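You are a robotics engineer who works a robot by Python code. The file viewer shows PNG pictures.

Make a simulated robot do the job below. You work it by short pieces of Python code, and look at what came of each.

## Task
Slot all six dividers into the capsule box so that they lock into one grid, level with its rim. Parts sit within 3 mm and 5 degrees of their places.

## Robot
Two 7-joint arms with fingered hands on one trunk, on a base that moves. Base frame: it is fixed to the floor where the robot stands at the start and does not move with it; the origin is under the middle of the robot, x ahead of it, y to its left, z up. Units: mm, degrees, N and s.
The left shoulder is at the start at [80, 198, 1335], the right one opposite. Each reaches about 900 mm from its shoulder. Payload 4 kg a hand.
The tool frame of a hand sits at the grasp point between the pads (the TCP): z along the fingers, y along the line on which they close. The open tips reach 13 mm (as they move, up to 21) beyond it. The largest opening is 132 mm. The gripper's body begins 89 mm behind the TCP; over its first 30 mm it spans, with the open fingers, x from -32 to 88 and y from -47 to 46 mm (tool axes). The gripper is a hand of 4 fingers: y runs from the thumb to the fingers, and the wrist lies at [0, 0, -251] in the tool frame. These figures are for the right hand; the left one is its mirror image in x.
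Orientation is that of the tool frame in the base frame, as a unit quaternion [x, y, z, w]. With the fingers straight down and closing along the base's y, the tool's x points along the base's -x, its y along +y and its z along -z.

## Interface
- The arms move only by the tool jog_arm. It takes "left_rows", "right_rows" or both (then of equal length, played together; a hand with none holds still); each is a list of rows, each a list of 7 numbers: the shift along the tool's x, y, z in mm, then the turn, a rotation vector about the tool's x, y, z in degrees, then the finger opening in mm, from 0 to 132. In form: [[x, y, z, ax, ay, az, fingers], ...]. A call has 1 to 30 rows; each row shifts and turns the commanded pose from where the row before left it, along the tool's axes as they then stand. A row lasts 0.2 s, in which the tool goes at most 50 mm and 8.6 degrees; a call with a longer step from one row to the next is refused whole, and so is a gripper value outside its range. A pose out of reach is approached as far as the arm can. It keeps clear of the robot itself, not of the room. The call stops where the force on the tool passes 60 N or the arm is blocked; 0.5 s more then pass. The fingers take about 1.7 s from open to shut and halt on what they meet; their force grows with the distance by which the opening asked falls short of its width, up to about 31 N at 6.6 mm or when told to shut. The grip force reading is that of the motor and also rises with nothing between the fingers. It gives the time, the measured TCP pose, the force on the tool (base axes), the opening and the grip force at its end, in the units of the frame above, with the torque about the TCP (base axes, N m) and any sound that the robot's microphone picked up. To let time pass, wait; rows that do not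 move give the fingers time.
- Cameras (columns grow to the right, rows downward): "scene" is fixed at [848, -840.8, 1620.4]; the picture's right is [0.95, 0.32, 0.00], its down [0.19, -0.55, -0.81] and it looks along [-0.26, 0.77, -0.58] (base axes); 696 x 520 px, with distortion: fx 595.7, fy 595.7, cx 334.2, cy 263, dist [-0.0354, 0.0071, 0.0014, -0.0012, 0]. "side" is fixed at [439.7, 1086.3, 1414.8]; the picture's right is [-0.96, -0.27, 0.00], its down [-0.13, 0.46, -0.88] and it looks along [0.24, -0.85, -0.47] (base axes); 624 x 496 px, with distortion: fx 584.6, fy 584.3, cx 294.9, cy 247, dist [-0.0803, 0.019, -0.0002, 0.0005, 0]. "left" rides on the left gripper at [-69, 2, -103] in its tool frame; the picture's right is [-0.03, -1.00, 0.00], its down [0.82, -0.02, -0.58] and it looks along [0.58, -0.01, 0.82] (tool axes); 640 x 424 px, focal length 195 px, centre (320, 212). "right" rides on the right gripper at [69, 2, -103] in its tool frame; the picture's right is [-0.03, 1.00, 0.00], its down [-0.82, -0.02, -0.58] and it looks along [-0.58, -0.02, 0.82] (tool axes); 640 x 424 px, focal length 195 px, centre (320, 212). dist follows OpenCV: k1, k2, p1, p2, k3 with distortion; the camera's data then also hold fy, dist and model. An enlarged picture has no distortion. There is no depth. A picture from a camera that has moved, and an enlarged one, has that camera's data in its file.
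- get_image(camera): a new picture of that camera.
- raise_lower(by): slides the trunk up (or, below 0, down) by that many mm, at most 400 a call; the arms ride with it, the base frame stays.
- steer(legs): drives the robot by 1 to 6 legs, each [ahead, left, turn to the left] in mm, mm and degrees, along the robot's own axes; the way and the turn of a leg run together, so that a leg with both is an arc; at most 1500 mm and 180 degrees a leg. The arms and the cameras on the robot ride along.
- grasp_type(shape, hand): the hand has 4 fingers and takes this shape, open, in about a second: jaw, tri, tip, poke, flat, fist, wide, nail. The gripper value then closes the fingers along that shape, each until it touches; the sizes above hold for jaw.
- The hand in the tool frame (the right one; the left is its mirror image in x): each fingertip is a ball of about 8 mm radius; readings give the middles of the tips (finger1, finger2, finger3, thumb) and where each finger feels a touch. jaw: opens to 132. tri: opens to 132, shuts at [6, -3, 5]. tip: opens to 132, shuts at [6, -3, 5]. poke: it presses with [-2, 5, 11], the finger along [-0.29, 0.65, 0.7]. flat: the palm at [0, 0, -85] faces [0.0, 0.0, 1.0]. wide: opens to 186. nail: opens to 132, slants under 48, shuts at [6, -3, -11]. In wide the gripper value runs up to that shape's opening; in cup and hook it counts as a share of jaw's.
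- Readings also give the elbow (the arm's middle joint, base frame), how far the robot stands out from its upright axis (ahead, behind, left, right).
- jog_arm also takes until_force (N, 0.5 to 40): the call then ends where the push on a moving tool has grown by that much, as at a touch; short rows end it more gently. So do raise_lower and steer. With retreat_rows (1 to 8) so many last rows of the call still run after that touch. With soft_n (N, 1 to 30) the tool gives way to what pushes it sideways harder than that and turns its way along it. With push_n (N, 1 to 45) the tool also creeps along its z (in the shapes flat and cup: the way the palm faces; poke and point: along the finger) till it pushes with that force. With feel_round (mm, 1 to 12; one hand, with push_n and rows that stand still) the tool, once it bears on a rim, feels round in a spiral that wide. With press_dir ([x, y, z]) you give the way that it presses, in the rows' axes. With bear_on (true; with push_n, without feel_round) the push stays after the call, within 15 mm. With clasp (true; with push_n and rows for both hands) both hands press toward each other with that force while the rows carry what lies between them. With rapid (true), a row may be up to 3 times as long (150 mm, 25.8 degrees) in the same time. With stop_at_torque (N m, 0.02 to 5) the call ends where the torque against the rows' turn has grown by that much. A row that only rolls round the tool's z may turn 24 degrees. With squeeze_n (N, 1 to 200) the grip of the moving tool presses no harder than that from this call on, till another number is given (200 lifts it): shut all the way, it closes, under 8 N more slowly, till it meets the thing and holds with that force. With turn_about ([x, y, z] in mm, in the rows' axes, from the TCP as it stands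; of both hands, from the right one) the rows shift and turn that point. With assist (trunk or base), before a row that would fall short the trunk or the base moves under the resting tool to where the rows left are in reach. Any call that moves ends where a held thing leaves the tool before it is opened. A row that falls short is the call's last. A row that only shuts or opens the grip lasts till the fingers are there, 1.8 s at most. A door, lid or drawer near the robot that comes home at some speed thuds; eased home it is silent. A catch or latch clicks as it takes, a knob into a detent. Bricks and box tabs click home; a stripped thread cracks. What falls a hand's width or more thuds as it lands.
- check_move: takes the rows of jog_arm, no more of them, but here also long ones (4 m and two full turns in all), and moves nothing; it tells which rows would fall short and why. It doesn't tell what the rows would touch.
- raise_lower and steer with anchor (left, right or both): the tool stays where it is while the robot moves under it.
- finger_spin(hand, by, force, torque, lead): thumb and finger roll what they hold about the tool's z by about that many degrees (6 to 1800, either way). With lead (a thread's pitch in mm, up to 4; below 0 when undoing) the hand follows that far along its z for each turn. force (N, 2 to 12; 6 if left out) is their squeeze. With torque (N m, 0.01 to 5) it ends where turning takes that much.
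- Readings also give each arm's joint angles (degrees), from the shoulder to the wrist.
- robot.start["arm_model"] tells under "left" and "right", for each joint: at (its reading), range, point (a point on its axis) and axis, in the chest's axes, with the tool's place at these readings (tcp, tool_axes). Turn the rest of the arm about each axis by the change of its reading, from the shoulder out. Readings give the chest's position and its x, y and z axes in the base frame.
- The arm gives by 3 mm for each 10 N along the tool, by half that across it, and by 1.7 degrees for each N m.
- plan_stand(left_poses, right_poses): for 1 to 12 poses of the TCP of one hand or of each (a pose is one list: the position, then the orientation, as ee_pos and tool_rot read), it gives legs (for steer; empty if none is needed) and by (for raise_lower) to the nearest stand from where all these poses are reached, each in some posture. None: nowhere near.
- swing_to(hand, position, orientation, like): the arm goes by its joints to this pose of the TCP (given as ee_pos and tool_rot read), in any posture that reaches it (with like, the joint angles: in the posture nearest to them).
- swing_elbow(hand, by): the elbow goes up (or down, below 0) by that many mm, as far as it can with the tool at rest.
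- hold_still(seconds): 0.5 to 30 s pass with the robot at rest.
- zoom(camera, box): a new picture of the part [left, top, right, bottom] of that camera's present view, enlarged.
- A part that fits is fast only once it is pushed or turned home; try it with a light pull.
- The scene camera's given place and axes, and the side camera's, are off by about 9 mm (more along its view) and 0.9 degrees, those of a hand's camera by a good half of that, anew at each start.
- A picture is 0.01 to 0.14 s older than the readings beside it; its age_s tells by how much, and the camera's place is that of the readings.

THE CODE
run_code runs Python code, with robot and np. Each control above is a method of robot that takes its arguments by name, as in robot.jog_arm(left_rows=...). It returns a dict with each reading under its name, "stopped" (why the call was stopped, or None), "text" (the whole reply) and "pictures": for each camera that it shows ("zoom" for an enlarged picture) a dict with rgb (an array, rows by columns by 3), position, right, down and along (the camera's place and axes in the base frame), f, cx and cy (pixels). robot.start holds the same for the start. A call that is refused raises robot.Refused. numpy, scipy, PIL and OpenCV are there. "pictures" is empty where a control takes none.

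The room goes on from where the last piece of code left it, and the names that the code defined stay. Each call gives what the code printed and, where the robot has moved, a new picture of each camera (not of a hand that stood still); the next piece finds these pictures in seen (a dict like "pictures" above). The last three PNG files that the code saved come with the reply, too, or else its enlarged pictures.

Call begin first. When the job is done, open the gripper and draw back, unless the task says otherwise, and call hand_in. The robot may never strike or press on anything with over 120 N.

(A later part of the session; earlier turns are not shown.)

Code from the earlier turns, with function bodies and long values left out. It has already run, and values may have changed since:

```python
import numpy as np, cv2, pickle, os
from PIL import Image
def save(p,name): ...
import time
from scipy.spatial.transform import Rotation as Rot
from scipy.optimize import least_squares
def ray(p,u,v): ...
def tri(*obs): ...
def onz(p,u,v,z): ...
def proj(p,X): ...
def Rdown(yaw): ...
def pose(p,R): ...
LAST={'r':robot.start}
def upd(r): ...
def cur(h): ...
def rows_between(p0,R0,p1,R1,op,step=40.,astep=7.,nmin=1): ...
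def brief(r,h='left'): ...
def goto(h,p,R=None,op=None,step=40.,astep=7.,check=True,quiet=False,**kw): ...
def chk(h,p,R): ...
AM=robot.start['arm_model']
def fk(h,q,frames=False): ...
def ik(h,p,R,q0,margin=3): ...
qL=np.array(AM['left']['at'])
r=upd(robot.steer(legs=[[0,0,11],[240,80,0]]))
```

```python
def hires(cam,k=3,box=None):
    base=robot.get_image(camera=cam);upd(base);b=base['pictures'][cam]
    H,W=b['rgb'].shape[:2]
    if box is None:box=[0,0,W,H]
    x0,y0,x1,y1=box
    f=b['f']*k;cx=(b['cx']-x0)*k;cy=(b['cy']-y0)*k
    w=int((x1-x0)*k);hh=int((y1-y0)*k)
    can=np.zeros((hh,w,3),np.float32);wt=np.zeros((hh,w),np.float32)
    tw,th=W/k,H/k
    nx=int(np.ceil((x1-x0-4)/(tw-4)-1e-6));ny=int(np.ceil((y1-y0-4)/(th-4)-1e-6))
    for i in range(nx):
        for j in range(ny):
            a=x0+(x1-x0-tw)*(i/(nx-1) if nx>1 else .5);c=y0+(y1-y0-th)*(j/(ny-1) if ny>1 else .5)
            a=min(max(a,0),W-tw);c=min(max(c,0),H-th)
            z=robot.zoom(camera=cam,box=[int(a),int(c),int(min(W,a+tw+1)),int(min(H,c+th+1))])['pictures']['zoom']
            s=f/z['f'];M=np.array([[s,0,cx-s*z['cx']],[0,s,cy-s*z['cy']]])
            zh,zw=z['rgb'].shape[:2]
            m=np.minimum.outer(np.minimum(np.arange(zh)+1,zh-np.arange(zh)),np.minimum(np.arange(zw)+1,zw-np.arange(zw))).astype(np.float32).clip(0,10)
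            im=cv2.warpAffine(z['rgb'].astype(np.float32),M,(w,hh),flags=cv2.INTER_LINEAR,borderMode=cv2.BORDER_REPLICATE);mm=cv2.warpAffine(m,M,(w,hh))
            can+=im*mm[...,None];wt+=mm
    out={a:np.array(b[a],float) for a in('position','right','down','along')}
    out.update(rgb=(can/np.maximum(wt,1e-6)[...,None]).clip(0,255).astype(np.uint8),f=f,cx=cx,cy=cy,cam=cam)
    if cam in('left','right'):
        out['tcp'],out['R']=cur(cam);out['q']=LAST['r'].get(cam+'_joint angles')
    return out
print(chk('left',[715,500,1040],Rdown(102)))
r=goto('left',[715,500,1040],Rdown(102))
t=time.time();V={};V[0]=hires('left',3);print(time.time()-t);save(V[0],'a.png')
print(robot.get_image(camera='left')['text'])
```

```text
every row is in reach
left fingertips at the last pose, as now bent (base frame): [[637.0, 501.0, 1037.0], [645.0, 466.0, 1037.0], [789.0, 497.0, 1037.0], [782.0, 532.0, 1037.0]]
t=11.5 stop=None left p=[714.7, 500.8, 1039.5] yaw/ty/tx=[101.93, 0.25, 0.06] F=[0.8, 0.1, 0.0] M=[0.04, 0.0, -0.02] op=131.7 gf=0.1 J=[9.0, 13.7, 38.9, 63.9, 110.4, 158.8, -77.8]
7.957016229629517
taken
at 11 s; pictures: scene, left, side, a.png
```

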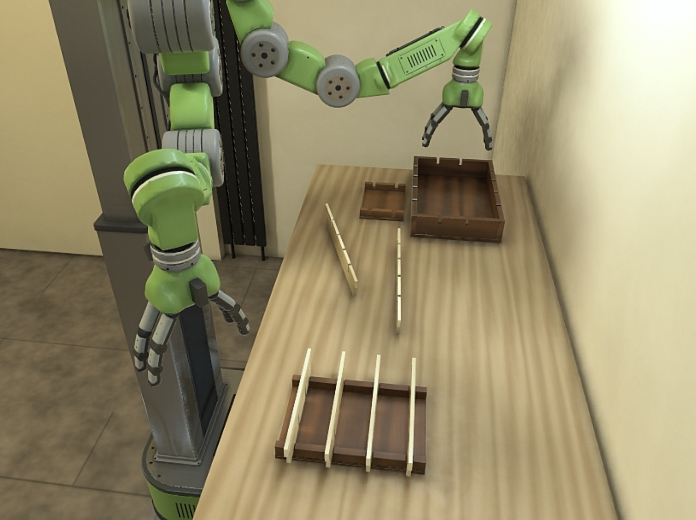

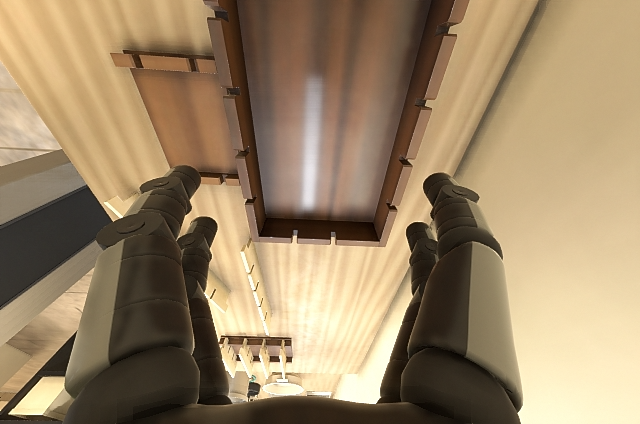

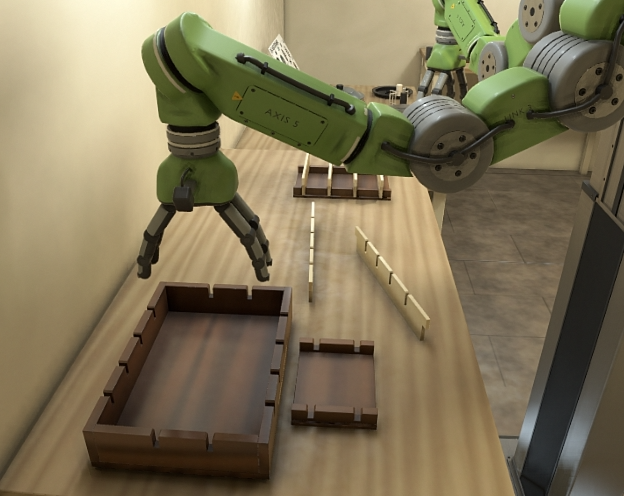

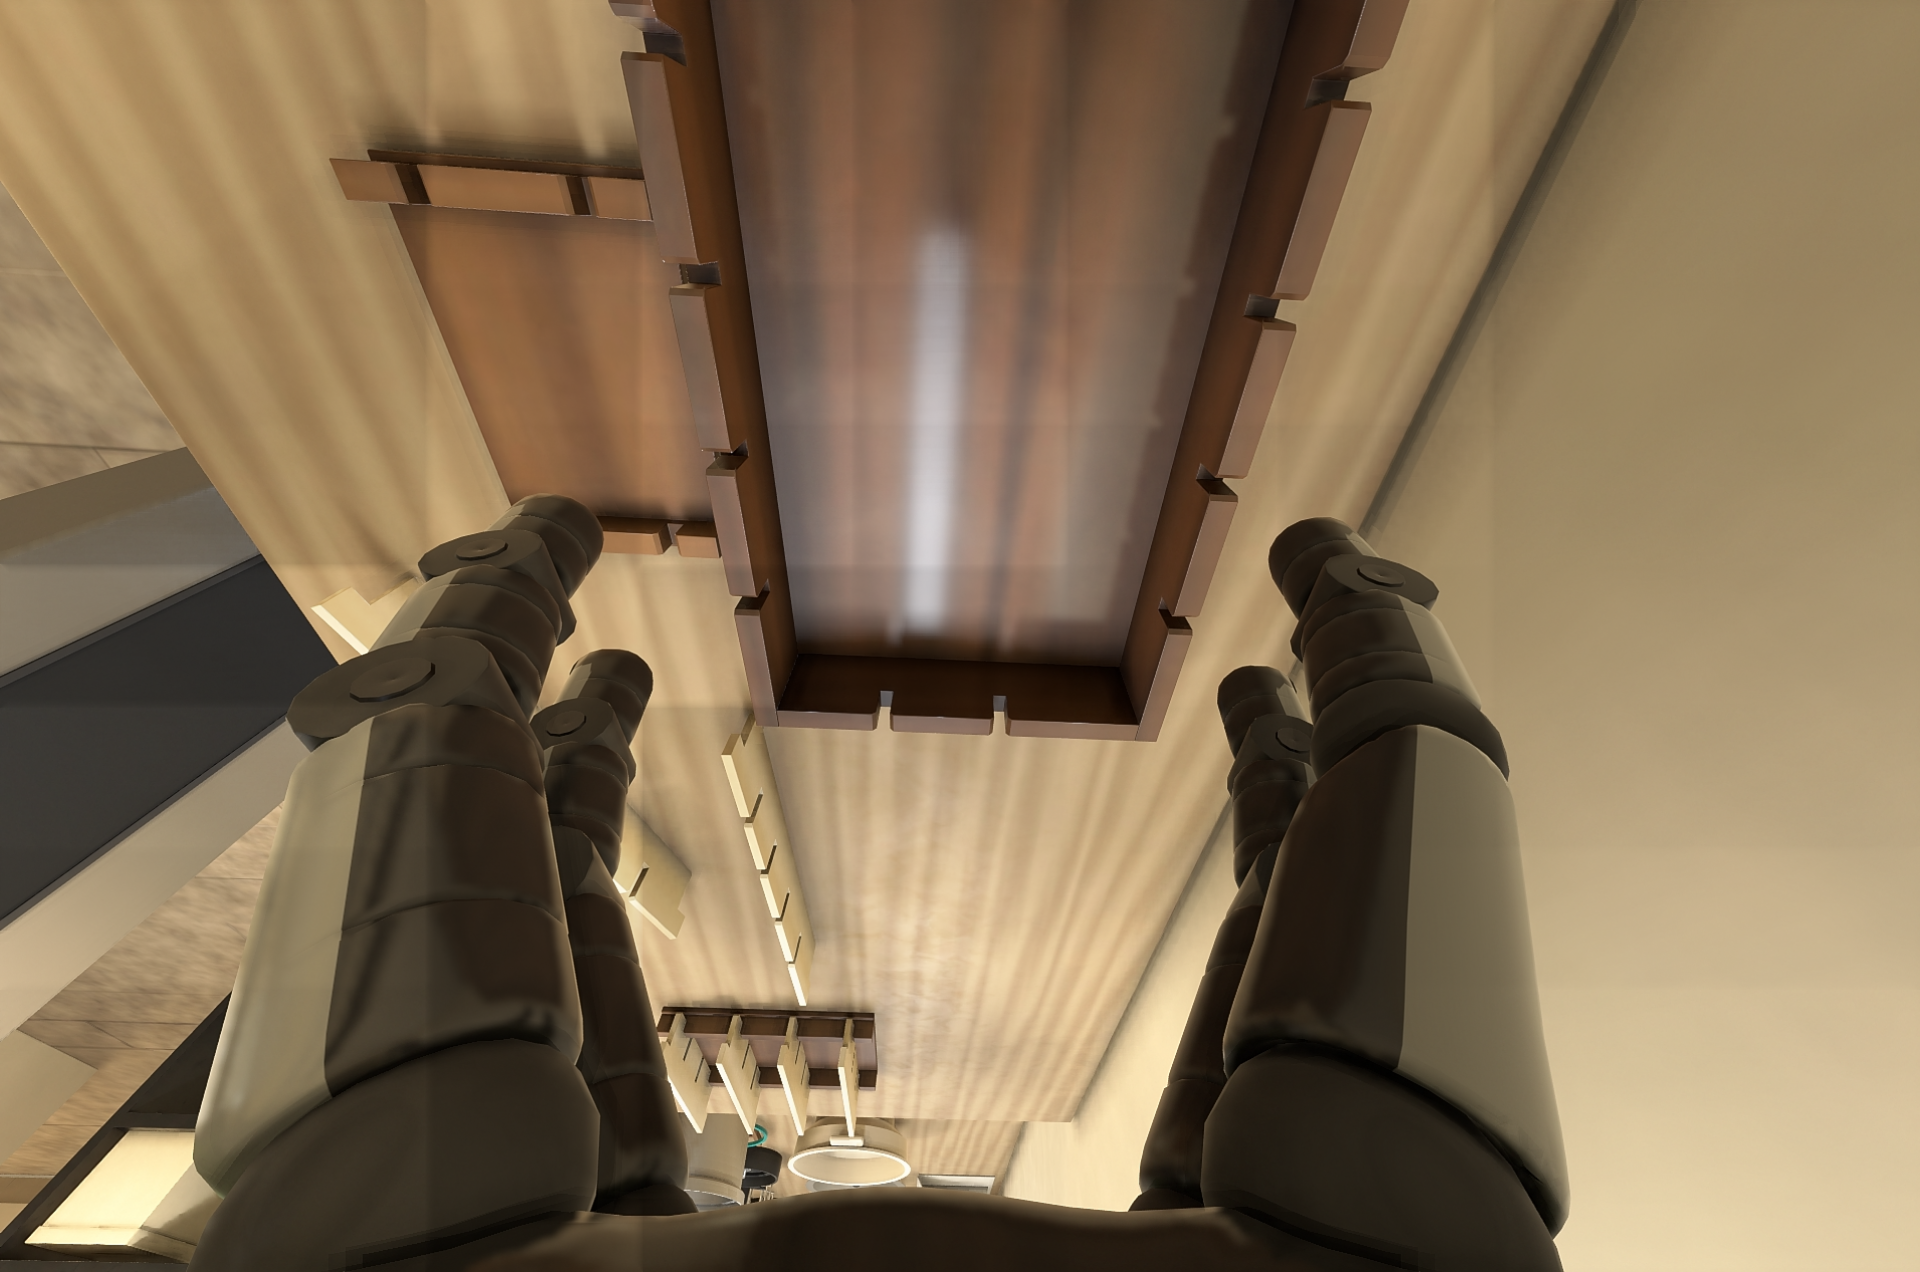

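```python
def upd(r):
    if 'left_ee_pos' in r: LAST['r']=r
    return r
r=goto('left',[685,630,1040],Rdown(102));V[1]=hires('left',3,[0,0,640,284])
r=goto('left',[640,490,1040],Rdown(192));V[2]=hires('left',3,[0,0,640,284])
r=goto('left',[740,400,1040],Rdown(282));V[3]=hires('left',3,[0,0,640,284])
save(V[1],'a.png');save(V[2],'b.png');save(V[3],'c.png')
for i in V:
    v=V[i];Rc=np.stack([v['right'],v['down'],v['along']],1)
    print(i,v['R'].inv().apply(v['position']-v['tcp']),np.round((v['R'].inv()*Rot.from_matrix(Rc)).as_rotvec(degrees=True),2).tolist())
```

```text
t=12.8 stop=None left p=[682.4, 625.2, 1043.2] yaw/ty/tx=[102.09, -0.2, -0.31] F=[-0.4, 0.0, 0.4] M=[0.02, -0.02, 0.01] op=131.7 gf=0.1 J=[23.6, 20.8, 34.7, 58.9, 117.2, 151.6, -85.6]
t=16.5 stop=None left p=[640.7, 492.5, 1039.3] yaw/ty/tx=[-168.07, -0.19, 0.37] F=[0.9, 0.2, 0.5] M=[0.01, 0.02, 0.0] op=131.7 gf=0.0 J=[11.5, -8.6, 57.9, 69.4, 104.5, 165.0, 3.9]
t=19.5 stop=None left p=[740.9, 399.6, 1039.7] yaw/ty/tx=[-77.75, 0.11, 0.23] F=[-0.5, 0.1, 0.6] M=[-0.03, -0.02, -0.03] op=131.7 gf=0.1 J=[-3.3, 17.2, 30.7, 70.4, 104.2, 165.2, 108.9]
0 [ -70.5    1.1 -105.2] [-27.54, 28.07, -88.25]
1 [ -68.6    1.8 -103.4] [-27.26, 28.08, -88.23]
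2 [ -69.7    1.  -104.6] [-27.38, 28.11, -88.21]
3 [ -68.8    0.8 -103.2] [-27.38, 28.19, -88.21]
at 20 s; pictures: scene, left, side, a.png, b.png, c.png
```

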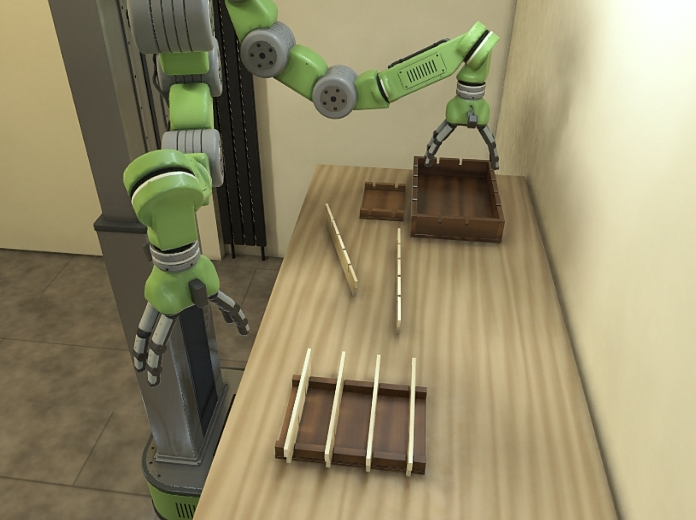

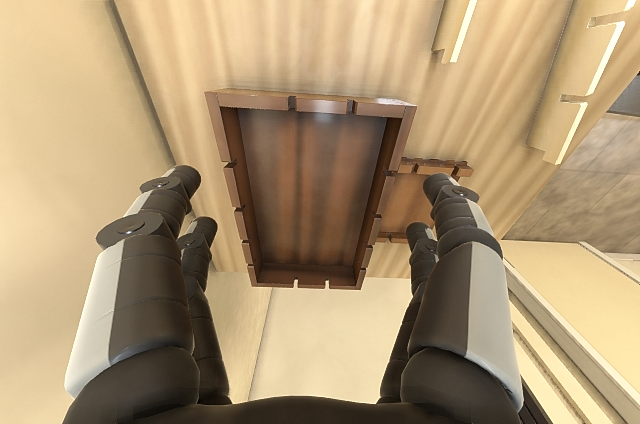

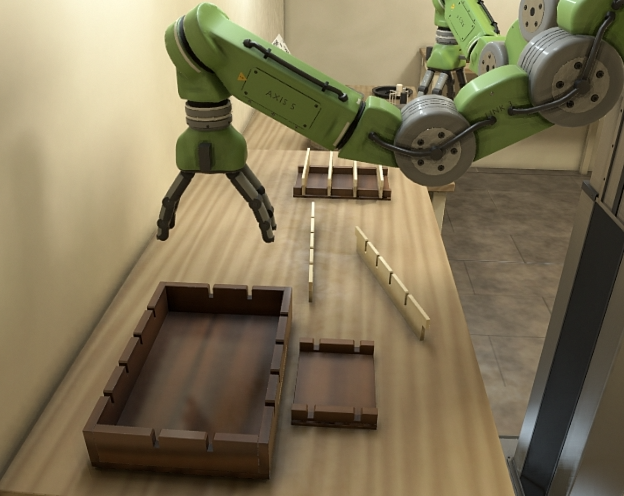

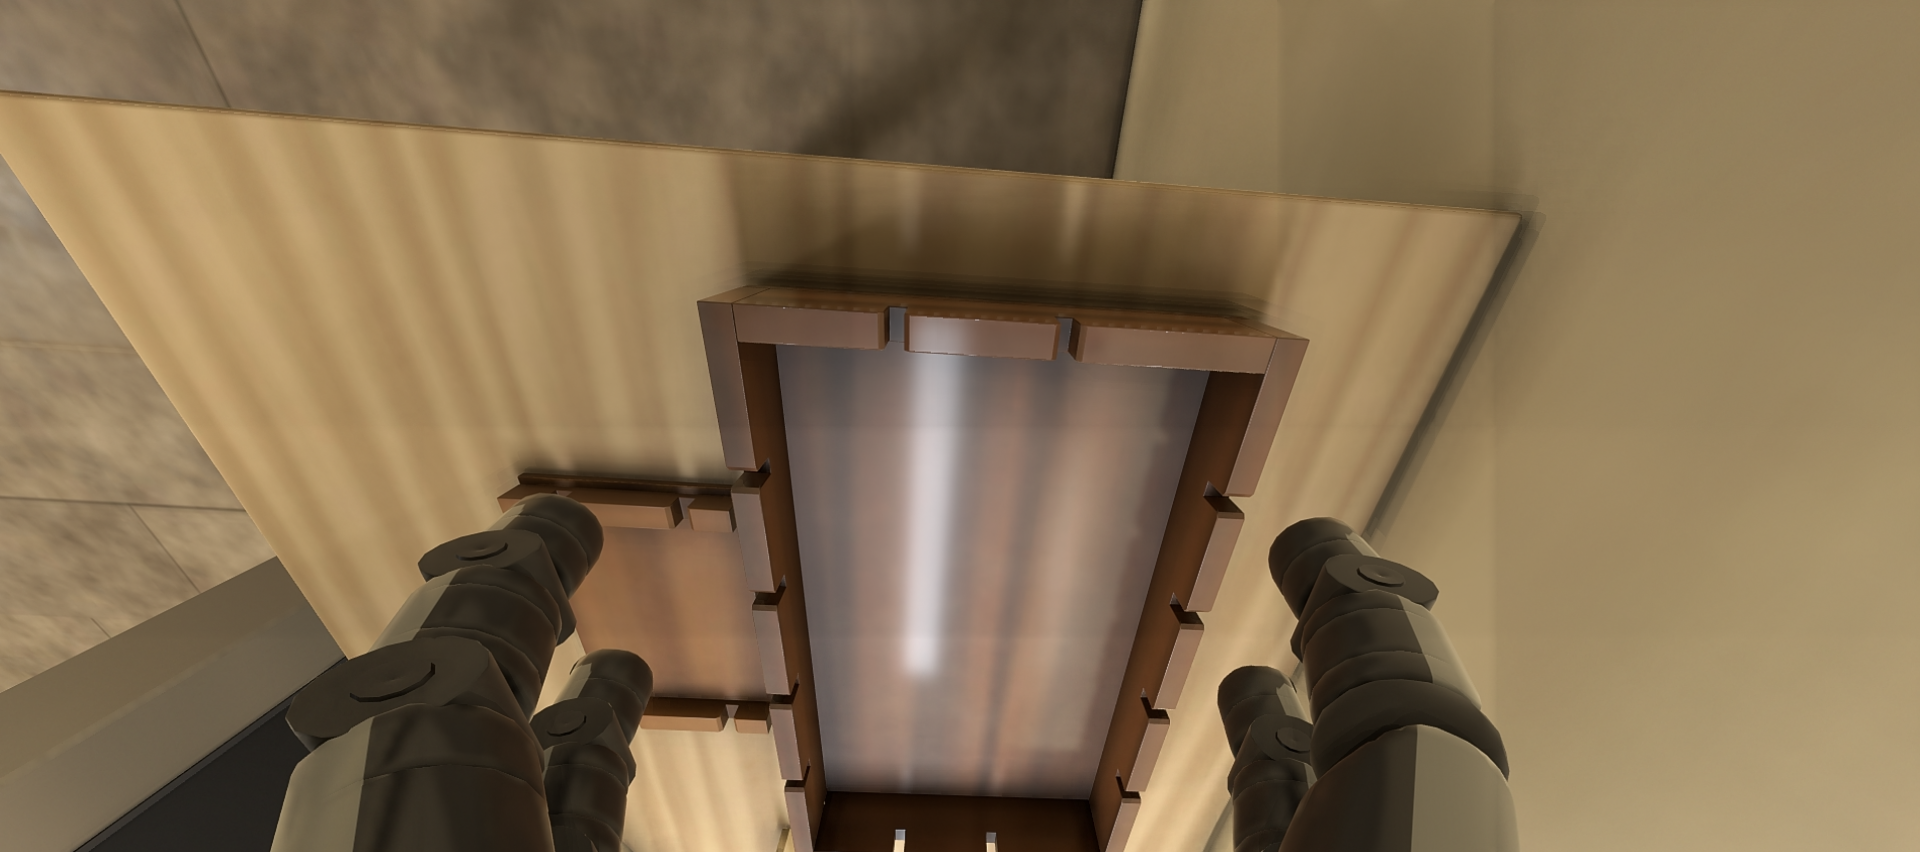

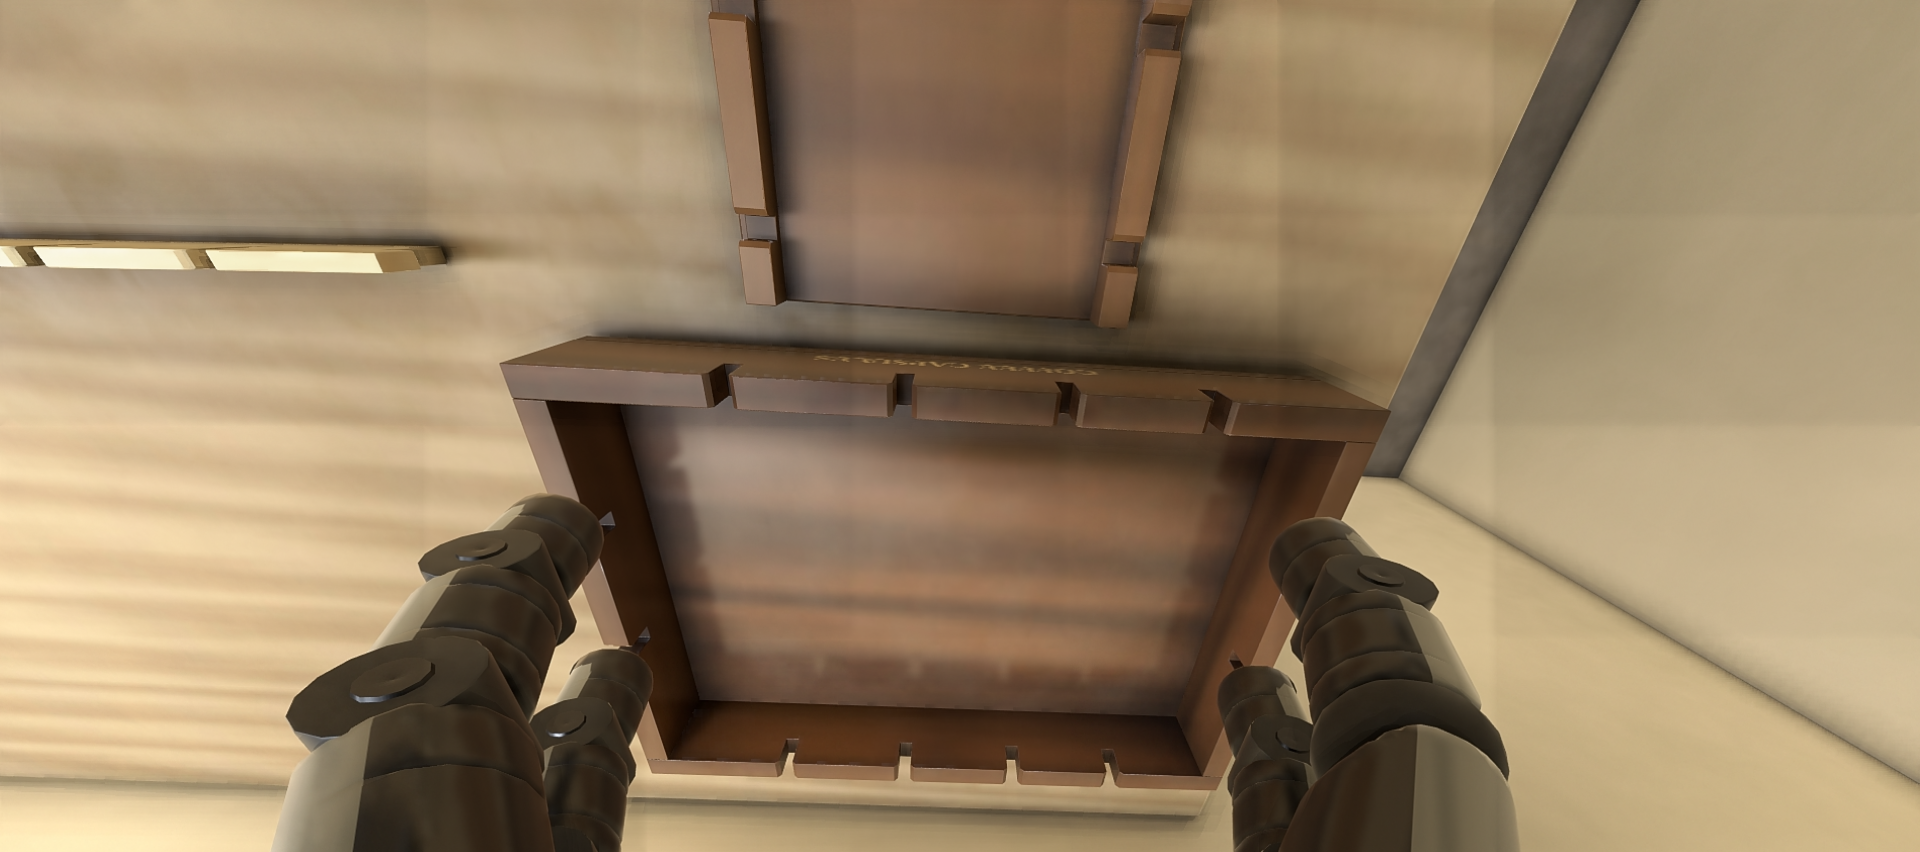

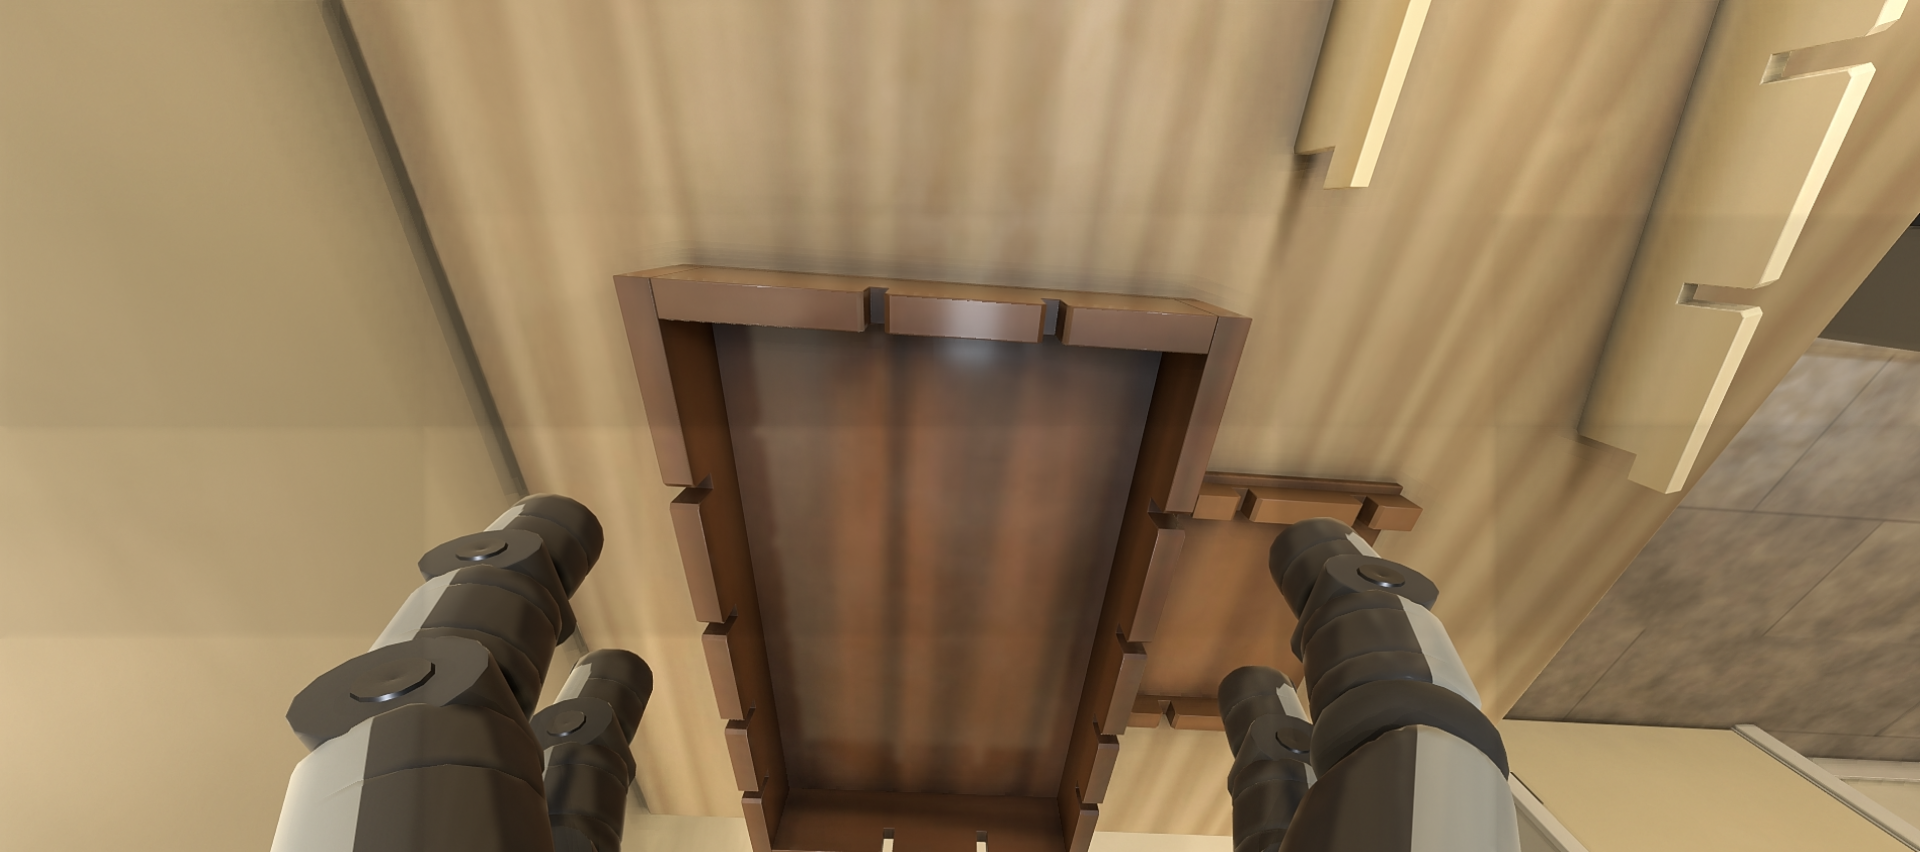

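```python
np.set_printoptions(precision=2,suppress=True,linewidth=160)
for i in range(3):
    r=upd(robot.hold_still(seconds=0.5));b=robot.get_image(camera='left')['pictures']['left']
    p,R=cur('left');print(r['left_ee_pos'],r['left_tool_rot'],b['position'],b['right'].tolist(),R.inv().apply(b['position']-p))
print(V[3]['position'],V[3]['right'].tolist())
F={}
F['side']=hires('side',4,[70,270,400,490]);F['scene']=hires('scene',6,[400,150,516,246])
save(F['side'],'a.png');save(F['scene'],'b.png')
```

```text
[739.9, 401.2, 1039.3] [0.629, 0.778, 0.002, -0.002] [ 757.2  333.2 1142.4] [-0.9721, -0.2346, 0.0009] [ -69.53    2.74 -103.49]
[739.9, 401.2, 1039.5] [0.629, 0.778, 0.001, -0.002] [ 757.1  333.2 1142.6] [-0.9722, -0.234, 0.0004] [ -69.64    2.48 -103.41]
[740.0, 401.2, 1039.5] [0.629, 0.778, 0.002, -0.002] [ 757.2  333.2 1142.6] [-0.9722, -0.2339, 0.0005] [ -69.51    2.64 -103.49]
[ 756.5  332.1 1142.6] [-0.9716, -0.2364, 0.0023]
at 21 s; pictures: scene, side, a.png, b.png
```

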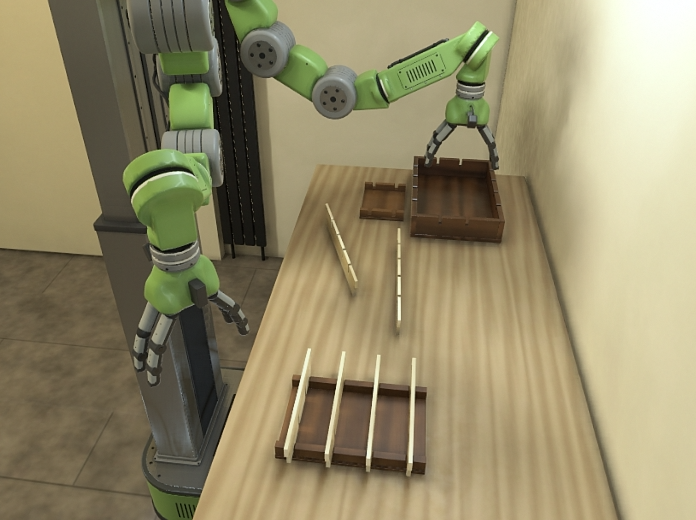

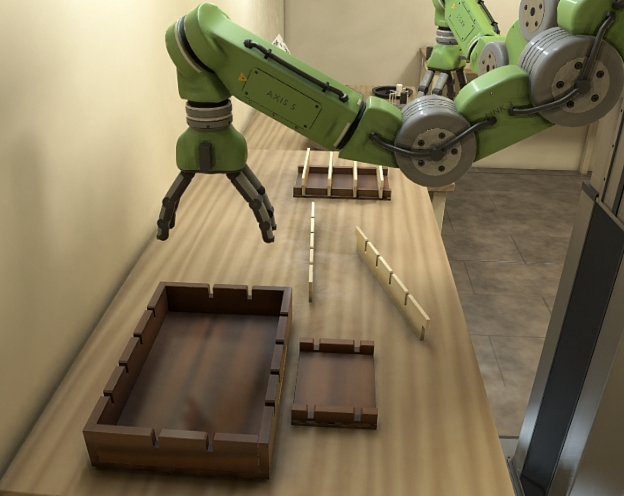

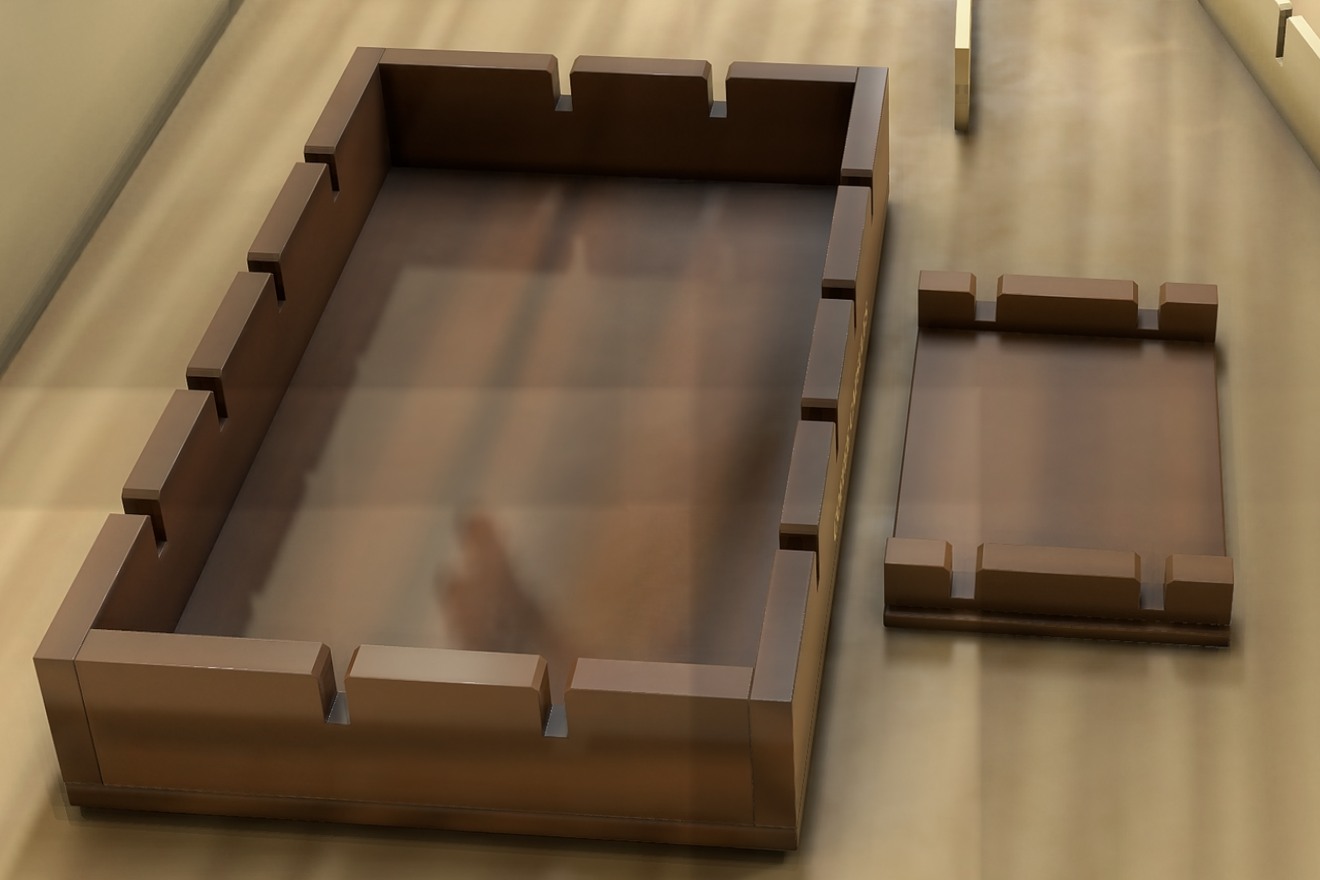

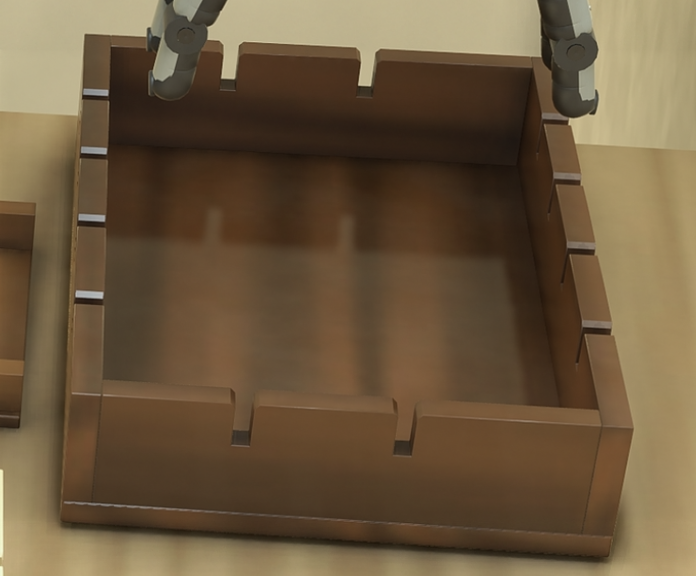

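```python
from scipy.ndimage import map_coordinates, gaussian_filter
# ---------- models: (segs Nx2x3, aabbs Mx2x3) in local frames
def comb(x0,x1,pos,w,d,cw,ch,ztop,sgn=1):
    """profile points of an edge from x0 to x1 at height ztop with notches going down (sgn=1) or up (sgn=-1)"""
    P=[(x0,ztop)]
    for p in sorted(pos):
        P+=[(p-w/2-cw,ztop),(p-w/2,ztop-sgn*ch),(p-w/2,ztop-sgn*d),(p+w/2,ztop-sgn*d),(p+w/2,ztop-sgn*ch),(p+w/2+cw,ztop)]
    return P+[(x1,ztop)]
def extrude(P,y0,y1,closed=False,ends=True):
    S=[];n=len(P)
    for i in range(n if closed else n-1):
        a,b=P[i],P[(i+1)%n]
        for y in(y0,y1):S.append([(a[0],y,a[1]),(b[0],y,b[1])])
    for i,a in enumerate(P):
        if ends or 0<i<n-1:S.append([(a[0],y0,a[1]),(a[0],y1,a[1])])
    return np.array(S,float)
def combboxes(x0,x1,pos,w,d,cw,ch,ztop,zbot,y0,y1,sgn=1):
    B=[[(x0,y0,zbot),(x1,y1,ztop-sgn*d)]];pos=sorted(pos)
    for i in range(len(pos)+1):
        l=x0 if i==0 else pos[i-1]+w/2;r=x1 if i==len(pos) else pos[i]-w/2
        B.append([(l,y0,ztop-sgn*d-sgn*1),(r,y1,ztop-sgn*ch)])
        B.append([(l+(cw if i else 0),y0,ztop-sgn*ch-sgn*1),(r-(cw if i<len(pos) else 0),y1,ztop)])
    B=np.array(B,float);return np.stack([B.min(1),B.max(1)],1)
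def boxmodel(p):
    W,L,t=p['W'],p['L'],p['t'];A=[p['a1'],p['a2']];Bp=[p['b%d'%i] for i in(1,2,3,4)]
    n=(p['nw'],p['nd'],p['cw'],p['ch']);S=[];B=[]
    for s in(-1,1):
        S.append(extrude(comb(-W/2+t,W/2-t,A,*n,0),s*L/2,s*(L/2-t),ends=False))
        B.append(combboxes(-W/2,W/2,A,*n,0,-p['H'],s*L/2,s*(L/2-t)))
        S.append(extrude(comb(-L/2+t,L/2-t,Bp,*n,0),s*W/2,s*(W/2-t),ends=False)[:,:,[1,0,2]])
        B.append(combboxes(-L/2,L/2,Bp,*n,0,-p['H'],s*W/2,s*(W/2-t))[:,:,[1,0,2]])
        S.append(np.array([[(s*(W/2-t),-L/2+t,-p['Hf']),(s*(W/2-t),L/2-t,-p['Hf'])],[(-W/2+t,s*(L/2-t),-p['Hf']),(W/2-t,s*(L/2-t),-p['Hf'])]]))
        for s2 in(-1,1):
            S.append(np.array([[(s*W/2,s2*L/2,0),(s*W/2,s2*L/2,-p['H'])],[(s*W/2,s2*L/2,0),(s*(W/2-t),s2*L/2,0)],[(s*W/2,s2*L/2,0),(s*W/2,s2*(L/2-t),0)]]))
    B.append(np.array([[(-W/2,-L/2,-p['H']),(W/2,L/2,-p['Hf'])]]))
    return np.concatenate(S),np.concatenate(B)
def Rz(d):return Rot.from_euler('z',d,degrees=True).as_matrix()
def RV(a,b,c):return Rot.from_rotvec([a,b,c],degrees=True).as_matrix()
def boxobj(p):
    S,B=boxmodel(p);return dict(S=S,B=B,R=Rz(p['byaw']),t=np.array([p['bx'],p['by'],p['bz']]))
def camof(p,v,name=None):
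    R=np.stack([v['right'],v['down'],v['along']],1);U,_,Vt=np.linalg.svd(R);R=U@Vt;o=np.array(v['position'],float)
    for key in(v['cam'],name):
        if key is not None and key+'_x' in p:
            o=o+R@np.array([p[key+'_x'],p[key+'_y'],p[key+'_z']]);R=R@RV(p[key+'_rx'],p[key+'_ry'],p[key+'_rz'])
    k=1+p.get(v['cam']+'_f',0)/100
    return dict(position=o,right=R[:,0],down=R[:,1],along=R[:,2],f=v['f']*k,cx=v['cx']+p.get('dcx',0),cy=v['cy']+p.get('dcy',0))
def addcam(p,sig,key,st,sr):
    for a in'xyz':
        p.setdefault(key+'_'+a,0.);p.setdefault(key+'_r'+a,0.);sig[key+'_'+a]=(0,st);sig[key+'_r'+a]=(0,sr)
def solve(p,free,resfun,prior,loss='linear',fs=1.):
    x0=np.array([p[k] for k in free],float)
    def f(x):
        q=dict(p);q.update(zip(free,x));r=resfun(q)
        if loss=='cauchy':r=np.sign(r)*fs*np.sqrt(np.log1p((r/fs)**2))
        return np.r_[r,[(q[k]-prior[k][0])/prior[k][1] for k in free if k in prior]]
    def jac(x):
        f0=f(x);J=np.empty((len(f0),len(x)))
        for i in range(len(x)):
            d=x.copy();d[i]+=1e-3;J[:,i]=(f(d)-f0)/1e-3
        return J
    s=least_squares(f,x0,jac=jac,x_scale='jac',max_nfev=12)
    p.update(zip(free,map(float,s.x)))
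    try:sd=np.sqrt(np.diag(np.linalg.inv(s.jac.T@s.jac)))
    except Exception:sd=np.zeros(len(free))
    return dict(zip(free,sd))
PB=dict(W=212,L=323,t=12,H=65,Hf=57,a1=-36,a2=22,b1=-85,b2=-20,b3=38,b4=92,nw=8,nd=18,cw=2,ch=3,bx=721,by=509,bz=915,byaw=12)
PR={}
addcam(PB,PR,'left',5,.6);addcam(PB,PR,'scene',12,1);addcam(PB,PR,'side',12,1)
VW={'v%d'%i:V[i] for i in V}
for k in VW:addcam(PB,PR,k,.6,.1)
VW['Fside']=F['side'];VW['Fscene']=F['scene']
def cn(p,sa,sb,kind):
    if kind=='o':X=[sa*p['W']/2,sb*p['L']/2,0]
    if kind=='b':X=[sa*p['W']/2,sb*p['L']/2,-p['H']]
    if kind=='f':X=[sa*(p['W']/2-p['t']),sb*(p['L']/2-p['t']),-p['Hf']]
    if kind=='i':X=[sa*(p['W']/2-p['t']),sb*(p['L']/2-p['t']),0]
    return X
MP=[('v0',-1,-1,'o',757,726),('v0',1,-1,'o',1156,741),('v0',-1,-1,'f',797,653),('v0',1,-1,'f',1121,667),('v0',-1,-1,'i',777,711),('v0',1,-1,'i',1140,725),
('v1',-1,1,'o',698,302),('v1',1,1,'o',1309,340),('v1',-1,-1,'f',826,791),('v1',1,-1,'f',1089,799),('v1',-1,1,'i',738,342),('v1',1,1,'i',1264,373),
('v2',-1,-1,'o',500,364),('v2',-1,1,'o',1390,410),('v2',1,-1,'o',652,773),('v2',1,1,'o',1215,789),('v2',1,-1,'f',700,700),('v2',1,1,'f',1176,716),('v2',-1,-1,'i',546,401),('v2',-1,1,'i',1346,442),('v2',-1,-1,'b',588,336),
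('v3',1,-1,'o',614,276),('v3',-1,-1,'o',1251,319),('v3',1,1,'f',790,788),('v3',-1,1,'f',1058,797),('v3',1,-1,'i',659,319),('v3',-1,-1,'i',1207,353),
('Fside',1,-1,'o',357,47),('Fside',-1,-1,'o',888,68),('Fside',1,1,'o',33,658),('Fside',-1,1,'o',793,702),('Fside',1,1,'b',69,805),('Fside',-1,1,'b',797,850),('Fside',1,-1,'f',391,167),
('Fscene',-1,-1,'o',70,393),('Fscene',1,-1,'o',633,428),('Fscene',-1,1,'o',84,35),('Fscene',-1,-1,'b',61,522),('Fscene',1,-1,'b',610,557),('Fscene',1,1,'f',517,165),('Fscene',1,1,'i',533,68)]
def rf(q):
    C={k:camof(q,v,k) for k,v in VW.items()};R=Rz(q['byaw']);t=np.array([q['bx'],q['by'],q['bz']])
    return np.concatenate([proj(C[k],R@cn(q,a,b,kd)+t)[0]-(u,v) for k,a,b,kd,u,v in MP])
free=['W','L','t','H','Hf','bx','by','bz','byaw']+list(PR)
sd=solve(PB,free,rf,PR)
print({k:(round(PB[k],2),round(sd[k],2)) for k in free if not k.startswith('v')})
print(np.round(rf(PB),1).reshape(-1,2).T)
def tobox(p,X):return (np.array(X)-[p['bx'],p['by'],p['bz']])@Rz(p['byaw'])
for k,uv in [('v2',(706,374)),('v2',(733,377)),('v2',(891,384)),('v2',(919,386)),('v2',(1054,393)),('v2',(1082,395)),('v2',(1209,402)),('v2',(1231,402)),('v1',(879,313)),('v1',(911,316)),('v1',(1054,324)),('v1',(1084,326))]:
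    print(k,tobox(PB,onz(camof(PB,VW[k],k),*uv,PB['bz'])))
```

```text
{'W': (211.15, np.float64(1.26)), 'L': (319.8, np.float64(1.82)), 't': (11.56, np.float64(0.13)), 'H': (58.53, np.float64(0.45)), 'Hf': (48.56, np.float64(0.45)), 'bx': (723.91, np.float64(0.43)), 'by': (511.84, np.float64(0.41)), 'bz': (920.02, np.float64(4.72)), 'byaw': (10.83, np.float64(0.27)), 'left_x': (2.88, np.float64(1.03)), 'left_rx': (0.11, np.float64(0.1)), 'left_y': (0.6, np.float64(2.75)), 'left_ry': (0.4, np.float64(0.2)), 'left_z': (0.45, np.float64(3.54)), 'left_rz': (-0.3, np.float64(0.24)), 'scene_x': (-0.18, np.float64(6.68)), 'scene_rx': (0.22, np.float64(0.09)), 'scene_y': (-4.82, np.float64(4.75)), 'scene_ry': (0.4, np.float64(0.23)), 'scene_z': (-3.48, np.float64(8.22)), 'scene_rz': (0.61, np.float64(0.18)), 'side_x': (-0.2, np.float64(3.35)), 'side_rx': (-0.09, np.float64(0.09)), 'side_y': (0.79, np.float64(4.04)), 'side_ry': (0.43, np.float64(0.25)), 'side_z': (9.66, np.float64(4.31)), 'side_rz': (0.38, np.float64(0.15))}
[[ 0.5  0.2  1.5 -1.8 -0.1 -0.3 -0.5 -0.3  0.9  0.1 -0.2  0.7  0.7 -0.2  0.7  0.7  0.2 -0.5  0.3 -0.3 -1.7 -0.1  0.4 -0.1 -0.8 -0.3  0.4 -0.1  0.1  0.  -0.6
   0.3  0.4 -0.2  0.7  0.8  0.2 -0.9 -0.8  0.3 -0.2]
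 [-0.3  0.3  0.5  0.2 -0.8 -0.3 -0.1 -0.1  0.3  0.5 -0.2  0.3 -0.3  1.   0.3  0.4  0.2 -0.  -0.9 -1.   0.3  0.5 -0.7 -0.   0.1 -0.1  0.6  0.3  0.1 -0.3 -0.3
   0.2  0.5 -0.5  0.7 -0.6 -0.3 -0.  -0.1  0.5 -0. ]]
v2 [-105.79  -89.1     0.  ]
v2 [-105.27  -79.76    0.  ]
v2 [-105.74  -23.85    0.  ]
v2 [-105.57  -13.84    0.  ]
v2 [-105.63   34.93    0.  ]
v2 [-105.46   45.18    0.  ]
v2 [-105.38   92.03    0.  ]
v2 [-105.78  100.09    0.  ]
v1 [-44.6  159.95   0.  ]
v1 [-33.7  159.65   0.  ]
v1 [ 15.54 159.92   0.  ]
v1 [ 26.   159.88   0.  ]
at 21 s; pictures: none, as the robot has not moved
```

```python
def occluded(X,o,objs,eps=0.25):
    occ=np.zeros(len(X),bool)
    for ob in objs:
        Xl=(X-ob['t'])@ob['R'];ol=(o-ob['t'])@ob['R'];d=ol-Xl
        d=np.where(np.abs(d)<1e-9,1e-9,d)
        lo=ob['B'][:,0]+eps;hi=ob['B'][:,1]-eps
        t1=(lo[None]-Xl[:,None])/d[:,None];t2=(hi[None]-Xl[:,None])/d[:,None]
        tn=np.minimum(t1,t2).max(2);tf=np.maximum(t1,t2).min(2)
        occ|=((tn<tf)&(tf>0)&(tn<1)).any(1)
    return occ
def wS(ob):return ob['S']@ob['R'].T+ob['t']
def samples(objs,cam,v,sp=8,which=None):
    out=[]
    H,W=v['rgb'].shape[:2]
    for oi,ob in enumerate(objs):
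        if which is not None and oi not in which:continue
        S=wS(ob);dep=(S-cam['position'])@cam['along']
        a=proj(cam,S[:,0]);b=proj(cam,S[:,1]);ln=np.linalg.norm(b-a,axis=1)
        for si in np.where((dep.min(1)>20)&(ln>5))[0]:
            n=int(np.clip(ln[si]/sp,1,25))
            for s in (np.arange(n)+.5)/n:out.append((oi,si,s,*(S[si,0]*(1-s)+S[si,1]*s),*((b[si]-a[si])/ln[si])))
    A=np.array(out)
    if len(A)==0:return np.zeros((0,8)),np.zeros((0,2))
    uv=proj(cam,A[:,3:6]);ok=(uv[:,0]>8)&(uv[:,0]<W-9)&(uv[:,1]>8)&(uv[:,1]<H-9)
    A=A[ok];uv=uv[ok];ok=~occluded(A[:,3:6],cam['position'],objs)
    if 'mask' in v:ok&=~v['mask'][uv[:,1].astype(int),uv[:,0].astype(int)]
    return A[ok],uv[ok]
def measure(objs,cam,v,rad,which=None,thr=.025):
    if 'lg' not in v:v['lg']=[gaussian_filter(np.log(v['rgb'][...,c].astype(np.float32)+25),.7) for c in range(3)]
    A,uv=samples(objs,cam,v,which=which)
    if len(A)==0:return np.zeros((0,8))
    tn=A[:,6:8];nn=np.stack([-tn[:,1],tn[:,0]],1)
    ds=np.arange(-rad-1,rad+1.01,.5);prof=0
    for k in(-2,-1,0,1,2):
        Q=uv[:,None]+nn[:,None]*ds[None,:,None]+tn[:,None]*k
        prof=prof+np.stack([map_coordinates(c,[Q[...,1],Q[...,0]],order=1,mode='nearest') for c in v['lg']],-1)/5
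    g=np.linalg.norm(prof[:,2:]-prof[:,:-2],axis=-1);d=ds[1:-1]
    pk=(g[:,1:-1]>=g[:,2:])&(g[:,1:-1]>=g[:,:-2])
    sc=np.sqrt(g[:,1:-1])*pk*np.exp(-.5*(d[1:-1]/(rad*.8))**2)*(g[:,1:-1]>thr)
    i=sc.argmax(1)+1;j=np.arange(len(A));ok=sc.max(1)>0
    y0,y1,y2=g[j,i-1],g[j,i],g[j,i+1];off=d[i]+.25*(y0-y2)/np.minimum(y0-2*y1+y2,-1e-9)
    m=uv+nn*off[:,None];w=np.clip(y1/.15,.3,1)
    return np.c_[A[:,:3],m,nn,w][ok]
def edgefit(p,free,build,views,prior,rads=(5,3,2),which=None,sigpx=1.5,verbose=True):
    for rad in rads:
        objs=build(p);M={k:measure(objs,camof(p,v,k),v,rad,which) for k,v in views.items()}
        def rf(q,split=False):
            Ss=[wS(o) for o in build(q)];offs=np.cumsum([0]+[len(s) for s in Ss]);SS=np.concatenate(Ss);R=[]
            for k,v in views.items():
                m=M[k]
                if len(m)==0:R.append(np.zeros(0));continue
                s=SS[offs[m[:,0].astype(int)]+m[:,1].astype(int)];X=s[:,0]*(1-m[:,2:3])+s[:,1]*m[:,2:3]
                e=((proj(camof(q,v,k),X)-m[:,3:5])*m[:,5:7]).sum(1)
                R.append(e if split else e*m[:,7]/sigpx)
            return R if split else np.concatenate(R)
        sd=solve(p,free,rf,prior,'cauchy',rad/4/sigpx)
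    if verbose:print('  '.join(f'{k}: n={len(e)} med={np.median(np.abs(e)) if len(e) else 0:.2f}' for k,e in zip(views,rf(p,True))))
    return sd
def overlay(objs,cam,v,name=None,crop=None,scale=1,cols=None):
    im=v['rgb'].copy()
    x0,y0=(0,0)
    if crop is not None:x0,y0=crop[:2];im=im[crop[1]:crop[3],crop[0]:crop[2]].copy()
    if scale!=1:im=cv2.resize(im,None,fx=scale,fy=scale,interpolation=cv2.INTER_CUBIC)
    A,uv=samples(objs,cam,v,sp=4)
    cols=cols or[(0,255,0),(255,0,0),(0,0,255),(255,0,255),(0,200,255),(255,120,0),(0,120,0)]
    for a,u in zip(A,uv):
        u=(u-(x0,y0)+.5)*scale-.5;t=a[6:8]*1.5
        cv2.line(im,tuple(np.round((u-t)*16).astype(int).tolist()),tuple(np.round((u+t)*16).astype(int).tolist()),cols[int(a[0])%len(cols)],1,cv2.LINE_AA,4)
    if name:Image.fromarray(im).save(name)
    return im
def show(p,keys,sd=None):print(', '.join(f'{k}={p[k]:.2f}'+(f'±{sd[k]:.2f}' if sd and k in sd else '') for k in keys))
def polymask(shape,polys):
    m=np.zeros(shape[:2],np.uint8)
    for P_ in polys:cv2.fillPoly(m,[np.array(P_,np.int32)],1)
    return m>0
OPENPOLY=[[(520,480),(590,490),(615,540),(585,630),(665,650),(660,720),(640,800),(625,900),(700,1200),(1130,1200),(1220,850),(1205,670),(1280,650),(1255,530),(1330,500),(1450,580),(1600,1272),(150,1272),(275,700),(410,550)]]
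for i in V:V[i]['mask']=polymask(V[i]['rgb'].shape,OPENPOLY)
F['scene']['mask']=polymask(F['scene']['rgb'].shape,[[(140,0),(235,0),(200,105),(140,105)],[(530,0),(605,0),(605,122),(545,122)]])
PB.update(a1=-39.2,a2=20.8,b1=-84.5,b2=-18.8,b3=40,b4=96,nw=7,cw=1.7,ch=3,nd=18,dcx=0.,dcy=0.)
BX=['W','L','t','H','Hf','a1','a2','b1','b2','b3','b4','nw','nd','cw','ch','bx','by','bz','byaw']
PR['dcx']=(0,1);PR['dcy']=(0,1)
t0=time.time()
sd=edgefit(PB,BX+list(PR),lambda q:[boxobj(q)],VW,PR,rads=(6,4,3,2));print(time.time()-t0)
show(PB,BX+[k for k in PR if k[0]!='v'],sd);show(PB,[k for k in PR if k[0]=='v'])
overlay([boxobj(PB)],camof(PB,F['side'],'Fside'),F['side'],'a.png',crop=(0,30,920,870),scale=1.3)
overlay([boxobj(PB)],camof(PB,V[2],'v2'),V[2],'b.png',crop=(480,320,1410,810),scale=1.5);
```

```text
v0: n=0 med=0.00  v1: n=76 med=0.38  v2: n=117 med=0.61  v3: n=80 med=0.62  Fside: n=223 med=0.38  Fscene: n=159 med=0.54
2.7788145542144775
W=211.75±0.00, L=320.74±0.00, t=11.67±0.00, H=-1015560875.67±0.00, Hf=48.91±0.00, a1=-39.52±0.00, a2=21.64±0.00, b1=-85.11±0.00, b2=-19.47±0.00, b3=41.33±0.00, b4=97.53±0.00, nw=7.12±0.00, nd=18.73±0.00, cw=1.43±0.00, ch=2.25±0.00, bx=724.58±0.00, by=511.25±0.00, bz=919.69±0.00, byaw=8.24±0.00, left_x=9.79±0.00, left_rx=0.19±0.00, left_y=-0.17±0.00, left_ry=-1.09±0.00, left_z=0.96±0.00, left_rz=1.76±0.00, scene_x=-59.80±0.00, scene_rx=0.21±0.00, scene_y=-14.06±0.00, scene_ry=2.49±0.00, scene_z=3.84±0.00, scene_rz=2.11±0.00, side_x=-28.55±0.00, side_rx=-0.08±0.00, side_y=2.01±0.00, side_ry=2.71±0.00, side_z=4.43±0.00, side_rz=1.61±0.00, dcx=0.02±0.00, dcy=-2.92±0.00
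v0_x=-1.96, v0_rx=-0.02, v0_y=-0.70, v0_ry=-0.18, v0_z=0.44, v0_rz=0.01, v1_x=2.05, v1_rx=-0.02, v1_y=0.26, v1_ry=0.14, v1_z=-0.58, v1_rz=0.01, v2_x=-0.35, v2_rx=0.05, v2_y=0.22, v2_ry=-0.08, v2_z=0.56, v2_rz=-0.01, v3_x=0.43, v3_rx=-0.00, v3_y=0.21, v3_ry=0.08, v3_z=-0.40, v3_rz=0.04
at 21 s; pictures: a.png, b.png
```

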